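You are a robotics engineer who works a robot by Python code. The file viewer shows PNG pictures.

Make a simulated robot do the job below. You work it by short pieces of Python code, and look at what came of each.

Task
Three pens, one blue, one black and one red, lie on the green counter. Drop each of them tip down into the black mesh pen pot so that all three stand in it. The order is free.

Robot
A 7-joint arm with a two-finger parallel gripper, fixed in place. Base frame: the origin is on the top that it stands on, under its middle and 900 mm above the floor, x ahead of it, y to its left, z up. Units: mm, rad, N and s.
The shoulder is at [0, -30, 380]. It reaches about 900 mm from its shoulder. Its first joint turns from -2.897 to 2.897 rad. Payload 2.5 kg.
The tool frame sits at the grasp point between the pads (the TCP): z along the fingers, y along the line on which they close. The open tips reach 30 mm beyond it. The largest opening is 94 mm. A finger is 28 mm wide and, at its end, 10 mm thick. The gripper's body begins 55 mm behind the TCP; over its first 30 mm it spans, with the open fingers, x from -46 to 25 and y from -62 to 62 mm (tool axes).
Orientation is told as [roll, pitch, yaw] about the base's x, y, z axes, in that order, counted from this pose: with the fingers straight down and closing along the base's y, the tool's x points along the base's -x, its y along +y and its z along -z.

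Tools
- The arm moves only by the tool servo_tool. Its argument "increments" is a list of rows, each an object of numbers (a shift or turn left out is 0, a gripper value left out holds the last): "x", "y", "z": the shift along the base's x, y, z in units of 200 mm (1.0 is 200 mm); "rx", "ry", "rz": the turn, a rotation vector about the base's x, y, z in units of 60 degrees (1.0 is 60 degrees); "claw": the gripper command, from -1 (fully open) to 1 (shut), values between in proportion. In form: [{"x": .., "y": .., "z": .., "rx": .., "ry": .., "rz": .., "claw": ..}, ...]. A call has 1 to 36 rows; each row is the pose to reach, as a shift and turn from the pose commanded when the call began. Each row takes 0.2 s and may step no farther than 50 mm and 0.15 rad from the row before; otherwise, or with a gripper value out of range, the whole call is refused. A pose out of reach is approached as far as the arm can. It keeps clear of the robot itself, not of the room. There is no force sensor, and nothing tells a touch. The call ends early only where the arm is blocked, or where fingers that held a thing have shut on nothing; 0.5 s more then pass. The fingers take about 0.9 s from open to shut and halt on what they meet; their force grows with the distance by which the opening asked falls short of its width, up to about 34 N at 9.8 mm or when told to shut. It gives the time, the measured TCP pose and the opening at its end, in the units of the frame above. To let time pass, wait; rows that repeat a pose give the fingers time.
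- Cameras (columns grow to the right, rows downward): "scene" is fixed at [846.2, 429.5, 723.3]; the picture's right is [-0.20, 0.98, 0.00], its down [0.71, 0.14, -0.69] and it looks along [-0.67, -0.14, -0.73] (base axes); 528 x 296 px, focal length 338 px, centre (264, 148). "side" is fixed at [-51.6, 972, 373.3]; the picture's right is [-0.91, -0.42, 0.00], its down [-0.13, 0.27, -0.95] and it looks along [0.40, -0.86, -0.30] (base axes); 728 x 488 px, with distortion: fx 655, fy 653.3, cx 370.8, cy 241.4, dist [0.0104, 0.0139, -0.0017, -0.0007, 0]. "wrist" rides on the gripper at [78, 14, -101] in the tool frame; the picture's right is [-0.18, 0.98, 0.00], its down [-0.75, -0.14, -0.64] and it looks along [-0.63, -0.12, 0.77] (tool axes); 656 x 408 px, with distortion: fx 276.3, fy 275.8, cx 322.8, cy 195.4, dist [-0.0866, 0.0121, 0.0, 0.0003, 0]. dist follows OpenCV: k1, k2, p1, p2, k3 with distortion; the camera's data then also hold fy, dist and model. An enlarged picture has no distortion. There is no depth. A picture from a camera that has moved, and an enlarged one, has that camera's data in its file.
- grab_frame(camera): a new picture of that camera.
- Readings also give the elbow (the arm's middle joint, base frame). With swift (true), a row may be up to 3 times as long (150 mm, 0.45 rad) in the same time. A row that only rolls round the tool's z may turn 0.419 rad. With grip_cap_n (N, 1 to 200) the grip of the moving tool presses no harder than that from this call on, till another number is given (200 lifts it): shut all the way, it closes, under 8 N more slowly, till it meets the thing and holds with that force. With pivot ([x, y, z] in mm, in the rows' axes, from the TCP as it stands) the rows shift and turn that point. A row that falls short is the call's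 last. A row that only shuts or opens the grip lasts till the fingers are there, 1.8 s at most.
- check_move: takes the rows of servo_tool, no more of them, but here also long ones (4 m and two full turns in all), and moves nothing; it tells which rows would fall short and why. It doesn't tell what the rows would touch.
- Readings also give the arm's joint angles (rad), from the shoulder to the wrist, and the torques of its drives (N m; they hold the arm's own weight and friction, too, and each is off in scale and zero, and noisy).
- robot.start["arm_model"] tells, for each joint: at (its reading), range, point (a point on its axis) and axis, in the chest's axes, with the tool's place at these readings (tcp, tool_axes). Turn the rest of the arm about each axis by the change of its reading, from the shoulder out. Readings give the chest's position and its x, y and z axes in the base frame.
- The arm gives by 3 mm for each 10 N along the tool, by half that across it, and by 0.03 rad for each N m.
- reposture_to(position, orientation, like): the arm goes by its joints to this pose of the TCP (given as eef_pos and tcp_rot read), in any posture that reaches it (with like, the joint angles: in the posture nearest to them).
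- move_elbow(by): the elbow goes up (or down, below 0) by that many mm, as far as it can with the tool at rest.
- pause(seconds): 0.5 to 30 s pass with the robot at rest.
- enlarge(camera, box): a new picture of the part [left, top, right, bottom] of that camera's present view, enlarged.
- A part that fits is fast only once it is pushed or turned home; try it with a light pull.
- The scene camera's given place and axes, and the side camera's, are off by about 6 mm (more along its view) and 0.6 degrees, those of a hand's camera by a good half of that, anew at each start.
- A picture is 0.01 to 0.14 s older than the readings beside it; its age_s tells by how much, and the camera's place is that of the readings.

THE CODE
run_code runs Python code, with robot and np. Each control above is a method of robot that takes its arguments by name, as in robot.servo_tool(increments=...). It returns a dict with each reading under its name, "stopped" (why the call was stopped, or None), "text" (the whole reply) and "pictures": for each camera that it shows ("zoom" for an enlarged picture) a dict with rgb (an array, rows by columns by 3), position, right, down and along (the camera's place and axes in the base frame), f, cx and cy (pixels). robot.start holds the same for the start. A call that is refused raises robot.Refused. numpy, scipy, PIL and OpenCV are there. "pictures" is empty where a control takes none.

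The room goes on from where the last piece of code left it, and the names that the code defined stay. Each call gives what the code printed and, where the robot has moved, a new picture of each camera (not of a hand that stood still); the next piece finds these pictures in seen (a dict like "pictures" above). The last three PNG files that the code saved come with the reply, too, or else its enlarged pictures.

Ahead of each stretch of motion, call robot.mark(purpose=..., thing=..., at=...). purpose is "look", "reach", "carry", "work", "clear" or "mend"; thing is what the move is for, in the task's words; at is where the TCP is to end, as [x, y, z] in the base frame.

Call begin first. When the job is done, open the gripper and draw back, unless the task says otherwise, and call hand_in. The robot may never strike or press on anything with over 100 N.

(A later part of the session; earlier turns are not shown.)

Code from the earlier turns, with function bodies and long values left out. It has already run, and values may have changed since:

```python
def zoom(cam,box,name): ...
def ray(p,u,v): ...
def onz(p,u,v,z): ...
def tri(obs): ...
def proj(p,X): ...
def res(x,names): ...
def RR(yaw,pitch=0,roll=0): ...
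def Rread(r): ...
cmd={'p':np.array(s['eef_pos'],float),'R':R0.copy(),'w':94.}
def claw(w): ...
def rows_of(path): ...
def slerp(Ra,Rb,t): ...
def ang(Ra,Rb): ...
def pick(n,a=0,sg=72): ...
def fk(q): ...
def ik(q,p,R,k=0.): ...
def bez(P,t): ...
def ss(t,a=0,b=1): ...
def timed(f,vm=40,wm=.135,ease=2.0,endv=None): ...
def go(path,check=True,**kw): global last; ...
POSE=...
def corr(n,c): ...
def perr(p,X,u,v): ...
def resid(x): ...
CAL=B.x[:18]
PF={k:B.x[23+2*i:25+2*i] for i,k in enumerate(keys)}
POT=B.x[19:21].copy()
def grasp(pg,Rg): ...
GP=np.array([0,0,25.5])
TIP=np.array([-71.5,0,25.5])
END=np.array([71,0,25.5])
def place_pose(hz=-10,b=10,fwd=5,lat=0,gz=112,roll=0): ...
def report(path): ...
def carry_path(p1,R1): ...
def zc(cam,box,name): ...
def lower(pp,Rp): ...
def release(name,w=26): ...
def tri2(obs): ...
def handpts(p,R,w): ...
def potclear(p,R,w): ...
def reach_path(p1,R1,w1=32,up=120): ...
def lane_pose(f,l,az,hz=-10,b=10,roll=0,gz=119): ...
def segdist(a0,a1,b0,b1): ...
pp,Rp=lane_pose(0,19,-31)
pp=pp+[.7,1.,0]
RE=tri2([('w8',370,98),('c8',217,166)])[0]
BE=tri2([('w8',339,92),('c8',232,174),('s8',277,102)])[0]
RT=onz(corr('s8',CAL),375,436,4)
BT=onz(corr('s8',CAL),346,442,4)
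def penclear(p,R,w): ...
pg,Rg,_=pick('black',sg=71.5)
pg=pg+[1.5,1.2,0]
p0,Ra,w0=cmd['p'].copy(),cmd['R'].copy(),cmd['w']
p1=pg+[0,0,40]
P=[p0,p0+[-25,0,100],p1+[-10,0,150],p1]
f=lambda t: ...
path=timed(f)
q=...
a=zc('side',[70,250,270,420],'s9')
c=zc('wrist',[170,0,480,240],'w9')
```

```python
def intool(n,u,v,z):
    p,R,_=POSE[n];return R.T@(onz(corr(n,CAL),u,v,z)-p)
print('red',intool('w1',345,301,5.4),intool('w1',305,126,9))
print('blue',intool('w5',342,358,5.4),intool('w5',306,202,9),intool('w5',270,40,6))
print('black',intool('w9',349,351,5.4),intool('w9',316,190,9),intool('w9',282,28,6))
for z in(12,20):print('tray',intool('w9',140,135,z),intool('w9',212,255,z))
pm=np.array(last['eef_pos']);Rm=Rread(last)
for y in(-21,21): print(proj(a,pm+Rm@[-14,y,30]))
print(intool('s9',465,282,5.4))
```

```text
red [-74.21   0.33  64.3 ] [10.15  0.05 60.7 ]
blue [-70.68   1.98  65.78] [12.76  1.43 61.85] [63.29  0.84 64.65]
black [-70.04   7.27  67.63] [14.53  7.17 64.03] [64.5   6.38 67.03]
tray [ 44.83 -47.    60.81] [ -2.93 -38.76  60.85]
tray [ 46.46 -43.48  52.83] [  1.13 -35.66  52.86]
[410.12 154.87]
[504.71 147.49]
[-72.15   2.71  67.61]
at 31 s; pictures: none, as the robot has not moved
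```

```python
pg=cmd['p']+Rg@[1.0,5.0,0];pg[2]=30.9
robot.mark(purpose='reach',thing='black pen',at=[float(x) for x in pg])
grasp(pg,Rg)
a=zc('side',[150,280,270,360],'s10');c=zc('wrist',[190,40,450,260],'w10');b=zc('scene',[295,190,375,260],'c10')
RE=tri2([('s9',243,78),('c9',210,147)])[0];BE=tri2([('s9',216,79),('c9',228,157)])[0];print(RE,BE)
az=np.degrees(np.arctan2(*(RE-RT)[[1,0]]));h=np.array([np.cos(np.radians(az)),np.sin(np.radians(az))]);l=np.array([-h[1],h[0]])
print(az,[((X[:2]-POT)@h,(X[:2]-POT)@l) for X in(RT,RE,BT,BE)])
for roll in(-4,0,4):
    pp,Rp=lane_pose(-2,-20,az,roll=roll,gz=120.5)
    print(roll,[(round(((pp+Rp@X)[:2]-1-POT)@h,1),round(((pp+Rp@X)[:2]-1-POT)@l,1)) for X in(TIP,GP)],[round(segdist(pp+Rp@TIP+[-1,-1,dz],pp+Rp@END+[-1,-1,dz],RT,RE),1) for dz in(40,0,-20,-44)],potclear(pp,Rp,26),penclear(pp,Rp,26))
```

```text
5 rows; t 33.9 stopped None pos [486.4, 337.2, 30.9] err [-1.05  0.7   0.  ] rot err deg [-0.19  0.07  0.01] w 8.6 q [-0.44, 1.326, 0.415, 1.107, -0.567, 0.819, -1.248] tq [0.13, -22.39, 3.5, -7.08, 0.03, 0.18, -0.07]
[479.22 475.2  120.82] [484.05 483.89 122.6 ]
-34.23039925194953 [(np.float64(-28.887699886008825), np.float64(-1.7197191746743945)), (np.float64(45.70291100590956), np.float64(-1.7197191746743923)), (np.float64(-27.590502036377256), np.float64(9.095373826988437)), (np.float64(44.807075509063594), np.float64(8.186088937883708))]
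-4 [(np.float64(-11.2), np.float64(-29.6)), (np.float64(-2.0), np.float64(-20.0))] [np.float64(42.1), np.float64(29.7), np.float64(26.4), np.float64(22.4)] 6.384835377170759 28.62917748635978
0 [(np.float64(-13.3), np.float64(-25.1)), (np.float64(-2.0), np.float64(-20.0))] [np.float64(40.6), np.float64(26.1), np.float64(23.2), np.float64(20.9)] 7.931274658327894 29.194966476964638
4 [(np.float64(-15.3), np.float64(-20.5)), (np.float64(-2.0), np.float64(-20.0))] [np.float64(39.7), np.float64(23.1), np.float64(19.0), np.float64(18.6)] 6.384835377170759 29.808318816475946
at 34 s; pictures: scene, wrist, side, s10.png, w10.png, c10.png
```

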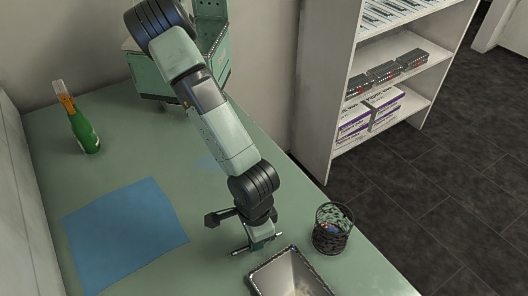

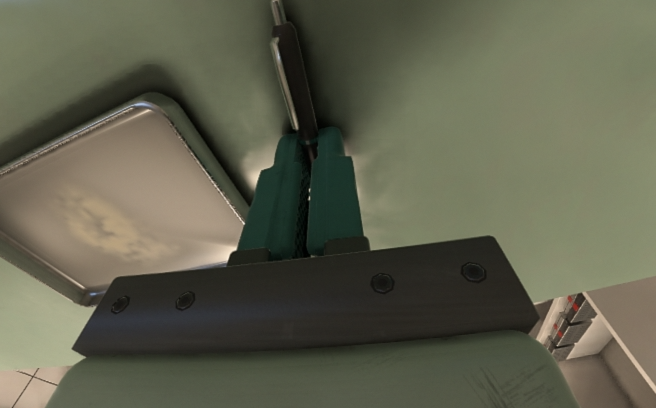

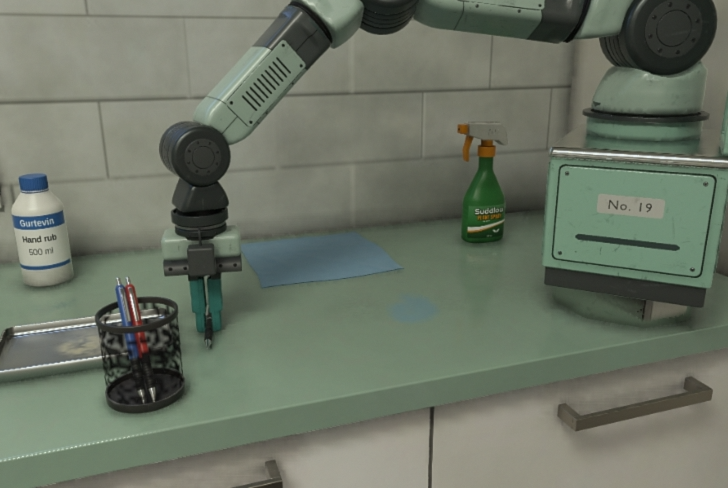

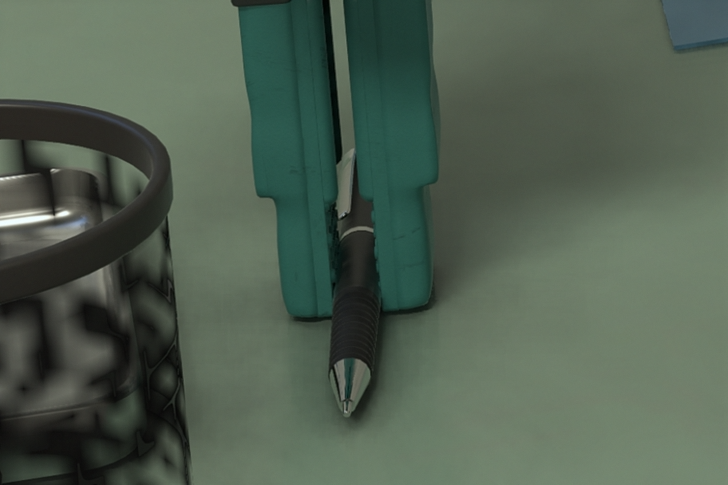

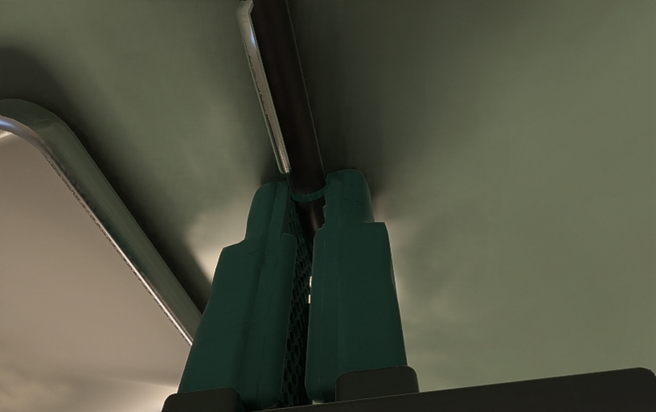

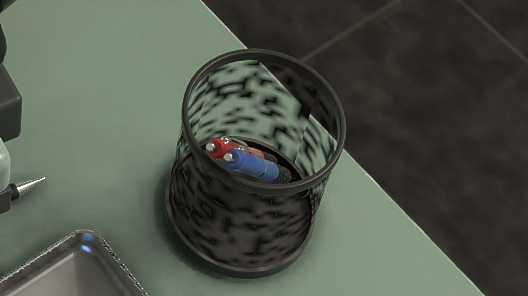

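```python
pp,Rp=lane_pose(3,-18.5,az,hz=-15,roll=3.5,gz=120.5)
print([(round(((pp+Rp@X)[:2]-1-POT)@h,1),round(((pp+Rp@X)[:2]-1-POT)@l,1)) for X in(TIP,GP)],[round(segdist(pp+Rp@TIP+[-1,-1,dz],pp+Rp@END+[-1,-1,dz],RT,RE),1) for dz in(40,0,-20,-44)],potclear(pp,Rp,26),penclear(pp,Rp,26))
p0,Ra=cmd['p'].copy(),cmd['R'].copy();p1=pp+[0,0,70]
P=[p0,p0+[-5,-5,140],p1+[5,-70,35],p1]
f=lambda t:(bez(P,t),slerp(Ra,Rp,ss(t,.10,.97)),0)
path=timed(f)
def heldclear(p,R,w):
    t=np.linspace(0,1,30)[:,None];X=p+(TIP+(END-TIP)*t)@R.T;r=np.linalg.norm(X[:,:2]-POT,axis=1)
    return np.hypot(np.maximum(r-41,0),np.maximum(X[:,2]-98,0)).min(),segdist(X[0],X[-1],RT,RE)
report(path);print(np.min([heldclear(*f(t)) for t in np.linspace(0,1,80)],axis=0),min(potclear(*f(t)) for t in np.linspace(0,1,80)),min(penclear(*f(t)) for t in np.linspace(0,1,80)))
print(robot.check_move(increments=rows_of(path+[(pp,Rp,0)]))['text'])
```

```text
[(np.float64(-10.1), np.float64(-18.5)), (np.float64(3.0), np.float64(-18.5))] [np.float64(34.9), np.float64(19.0), np.float64(16.7), np.float64(16.8)] 6.574206041966988 24.38742521899896
[487. 336.  40.] tip [445. 394.  15.] r 108 [-0.45  1.3   0.38  1.12 -0.52  0.81 -1.27]
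[485. 338.  68.] tip [442. 395.  42.] r 107 [-0.46  1.23  0.36  1.17 -0.47  0.82 -1.29]
[478. 344. 104.] tip [436. 400.  75.] r 103 [-0.51  1.14  0.31  1.22 -0.45  0.83 -1.27]
[471. 353. 131.] tip [430. 405.  94.] r 98 [-0.61  1.06  0.22  1.28 -0.49  0.82 -1.21]
[465. 362. 148.] tip [425. 410. 104.] r 94 [-0.72  1.02  0.13  1.32 -0.54  0.81 -1.15]
[459. 370. 160.] tip [423. 414. 110.] r 91 [-0.82  1.    0.04  1.35 -0.61  0.8  -1.08]
[454. 379. 171.] tip [421. 417. 115.] r 88 [-0.92  0.99 -0.03  1.36 -0.69  0.81 -1.  ]
[449. 388. 180.] tip [420. 421. 118.] r 84 [-1.    0.99 -0.1   1.38 -0.78  0.83 -0.93]
[444. 397. 187.] tip [420. 425. 121.] r 80 [-1.08  1.01 -0.15  1.38 -0.87  0.86 -0.86]
[438. 407. 193.] tip [420. 430. 123.] r 76 [-1.15  1.03 -0.19  1.38 -0.96  0.9  -0.79]
[433. 417. 198.] tip [421. 435. 125.] r 70 [-1.21  1.06 -0.22  1.37 -1.05  0.96 -0.74]
[428. 429. 202.] tip [423. 442. 127.] r 63 [-1.25  1.1  -0.24  1.34 -1.14  1.02 -0.69]
[423. 443. 204.] tip [425. 451. 129.] r 54 [-1.29  1.15 -0.25  1.31 -1.22  1.09 -0.67]
[417. 461. 204.] tip [426. 464. 129.] r 41 [-1.32  1.22 -0.25  1.24 -1.3   1.17 -0.67]
[412. 484. 199.] tip [425. 485. 124.] r 24 [-1.32  1.29 -0.23  1.12 -1.33  1.24 -0.71]
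[411. 493. 195.] tip [425. 494. 120.] r 20 [-1.31  1.32 -0.2   1.07 -1.35  1.27 -0.73]
[22.22 48.99] 73.00823175626577 62.82893895091661
every row is in reach
at 34 s; pictures: scene, wrist, side
```

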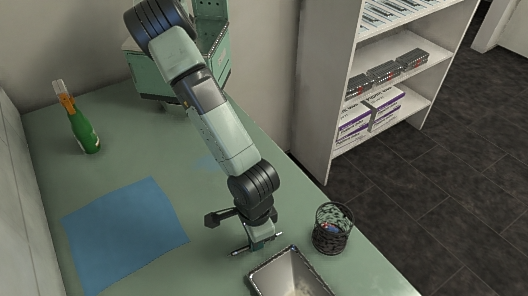

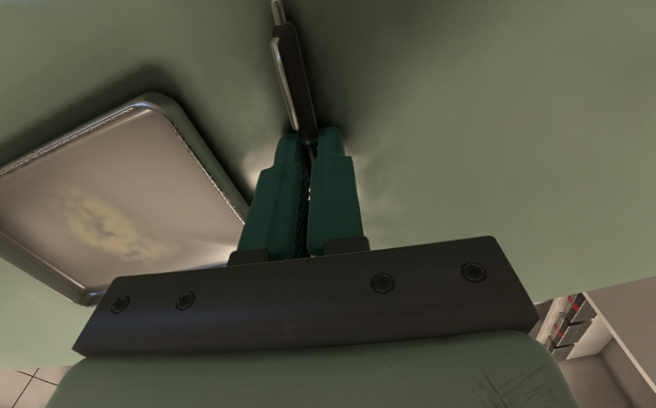

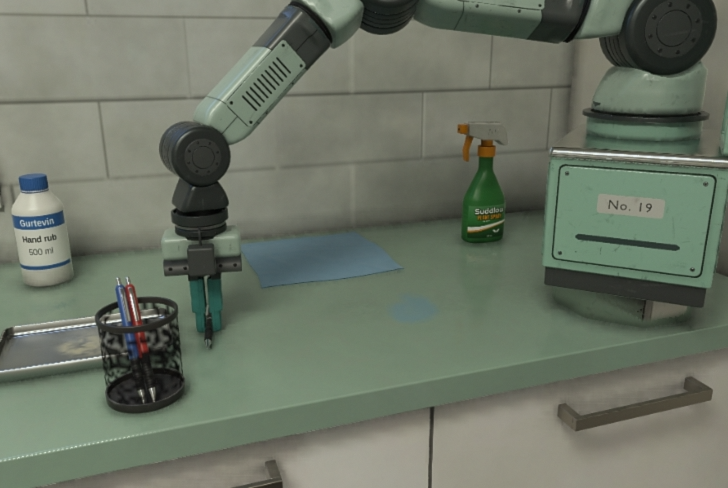

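```python
robot.mark(purpose='carry',thing='black pen',at=[float(x) for x in pp])
go(path,check=False)
a=zc('side',[30,140,270,420],'s11');b=zc('scene',[275,150,385,262],'c11')
for X in (TIP,END): print(proj(a,cmd['p']+cmd['R']@X),proj(b,cmd['p']+cmd['R']@X))
```

```text
16 rows; t 37.5 stopped None pos [411.7, 491.1, 194.7] err [ 0.48 -1.75 -0.23] rot err deg [-0.07  0.26 -0.12] w 8.6 q [-1.307, 1.316, -0.195, 1.066, -1.344, 1.276, -0.738] tq [-0.4, -23.07, -2.02, -7.49, -0.87, 0.99, -0.02]
[269.03 261.9 ] [271.9  143.35]
[234.55  24.18] [278.94  49.25]
at 37 s; pictures: scene, wrist, side, s11.png, c11.png
```

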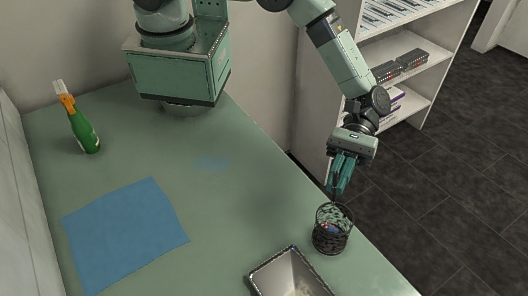

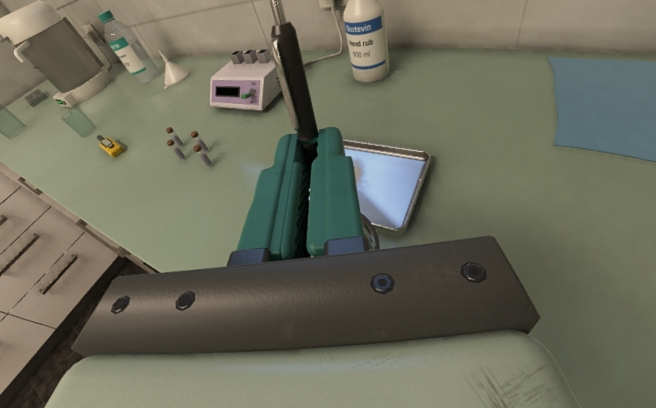

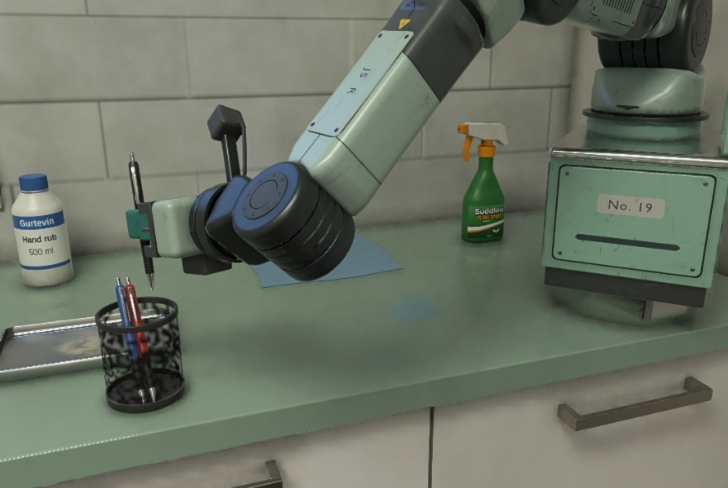

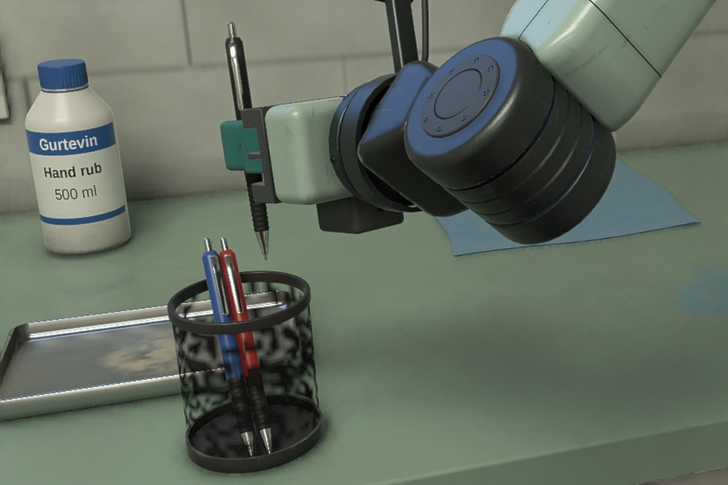

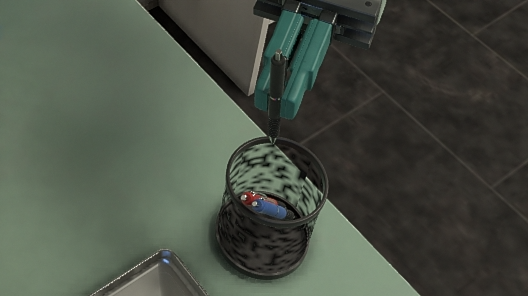

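```python
X=tri2([('s11',266,260),('c11',272.5,144)])[0];print(X,(X[:2]-POT)@h,(X[:2]-POT)@l)
dl=float(np.clip(-18.5-(X[:2]-POT)@l,-3,3))*.6
pp=pp+np.r_[l*dl,0]
robot.mark(purpose='carry',thing='black pen',at=[float(x) for x in pp])
lower(pp,Rp);release('black pen')
a=zc('side',[50,240,250,420],'s12');b=zc('scene',[290,180,370,260],'c12');c=zc('wrist',[150,60,460,280],'w12')
```

```text
[426.2  494.25 121.43] -8.855852950459512 -15.794152705903302
5 rows; t 38.7 stopped None pos [409.1, 490.9, 125.3] err [-1.21 -0.6   0.37] rot err deg [-0.01  0.28 -0.18] w 8.6 q [-1.299, 1.485, -0.194, 0.927, -1.333, 1.281, -0.705] tq [0.09, -23.57, -2.33, -7.55, -0.89, 1.08, 0.02]
1 rows; t 39.5 stopped None pos [409.1, 491.0, 125.7] err [-1.21 -0.5   0.77] rot err deg [-0.04  0.23 -0.24] w 25.7 q [-1.299, 1.485, -0.194, 0.929, -1.333, 1.281, -0.705] tq [-0.07, -22.49, -1.95, -7.29, -0.81, 1.05, -0.05]
at 40 s; pictures: scene, wrist, side, s12.png, c12.png, w12.png
```

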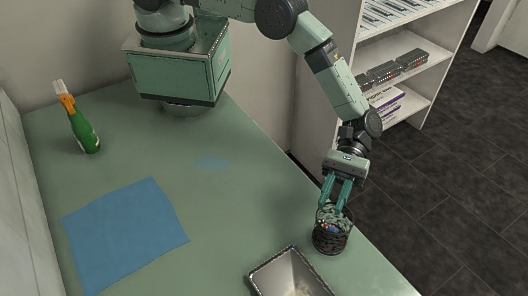

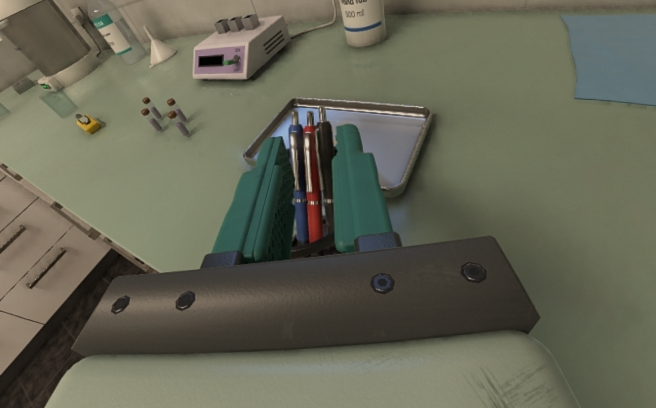

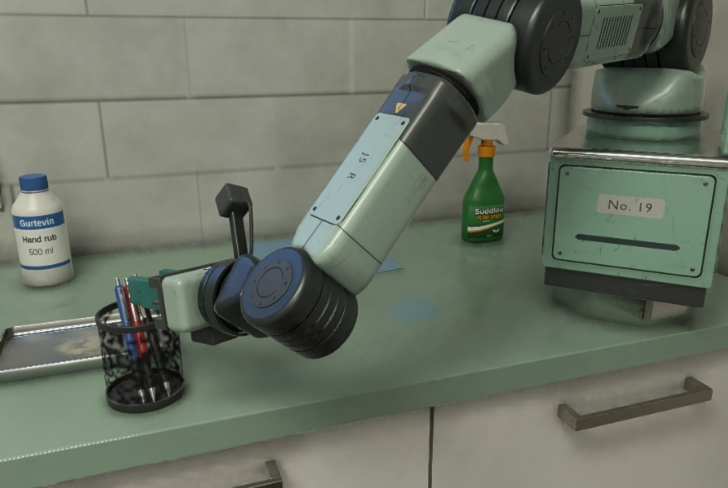

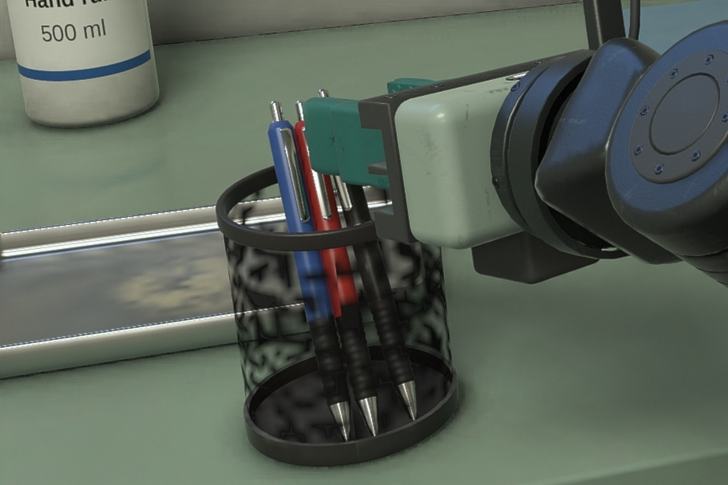

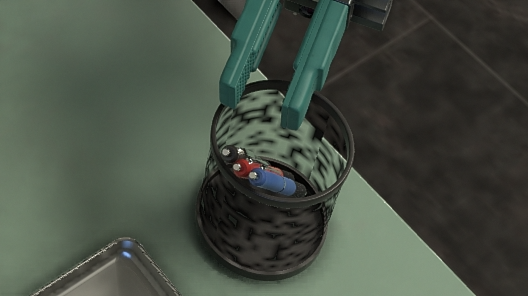

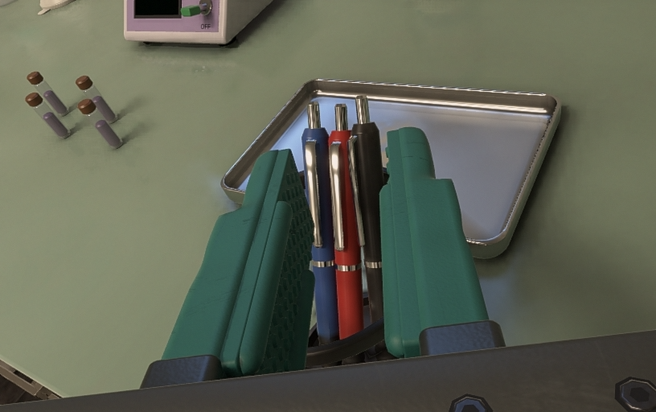

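```python
p0,Ra=cmd['p'].copy(),cmd['R'].copy();p1=p0+[-90,-10,125]
robot.mark(purpose='clear',thing='black mesh pen pot',at=[float(x) for x in p1])
go(timed(lambda t:(p0+(p1-p0)*t,Ra,26+68*ss(t,.15,.9))))
a=zc('side',[80,270,240,420],'s13');b=zc('scene',[220,190,370,275],'c13')
```

```text
6 rows; t 41.1 stopped None pos [319.1, 479.6, 249.5] err [-1.21 -1.9  -0.43] rot err deg [0.03 0.12 0.32] w 94.0 q [-1.464, 1.1, -0.182, 1.375, -1.302, 1.349, -0.642] tq [-0.59, -20.44, -1.63, -6.51, -0.64, 1.22, 0.01]
at 41 s; pictures: scene, wrist, side, s13.png, c13.png
```

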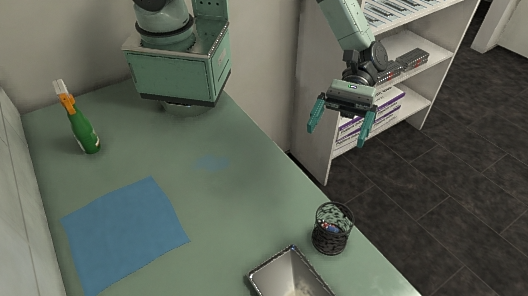

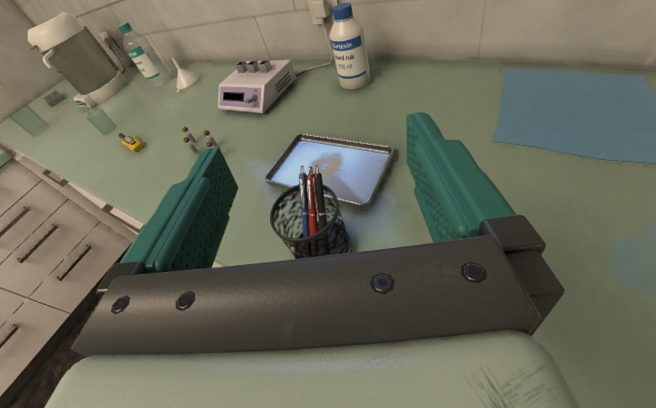

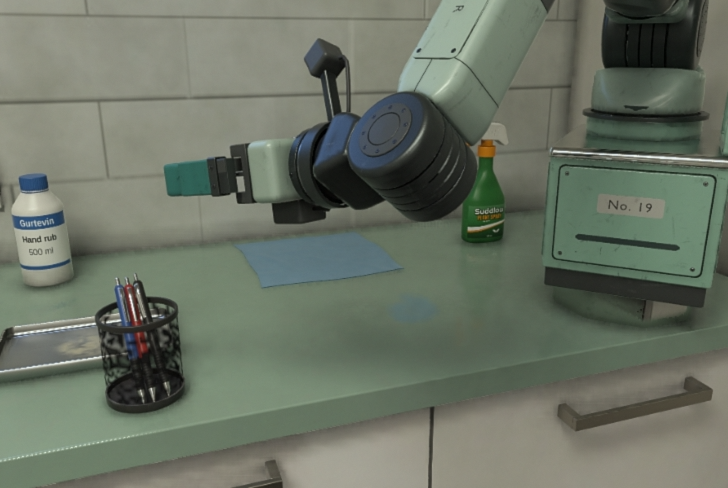

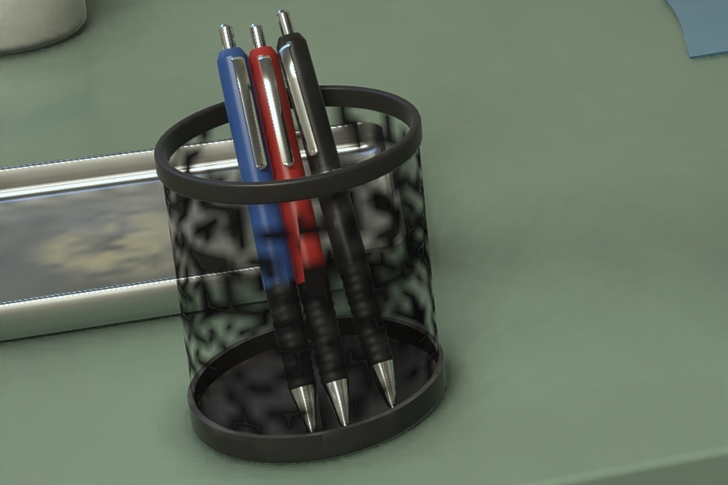

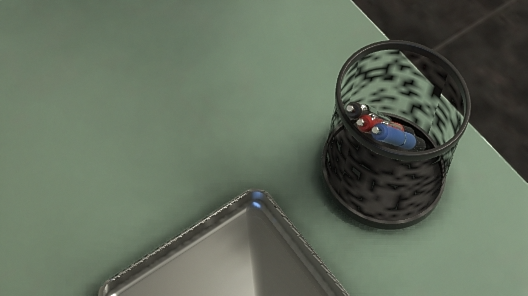

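Request:
hand_in()

```text
Handed in.
```

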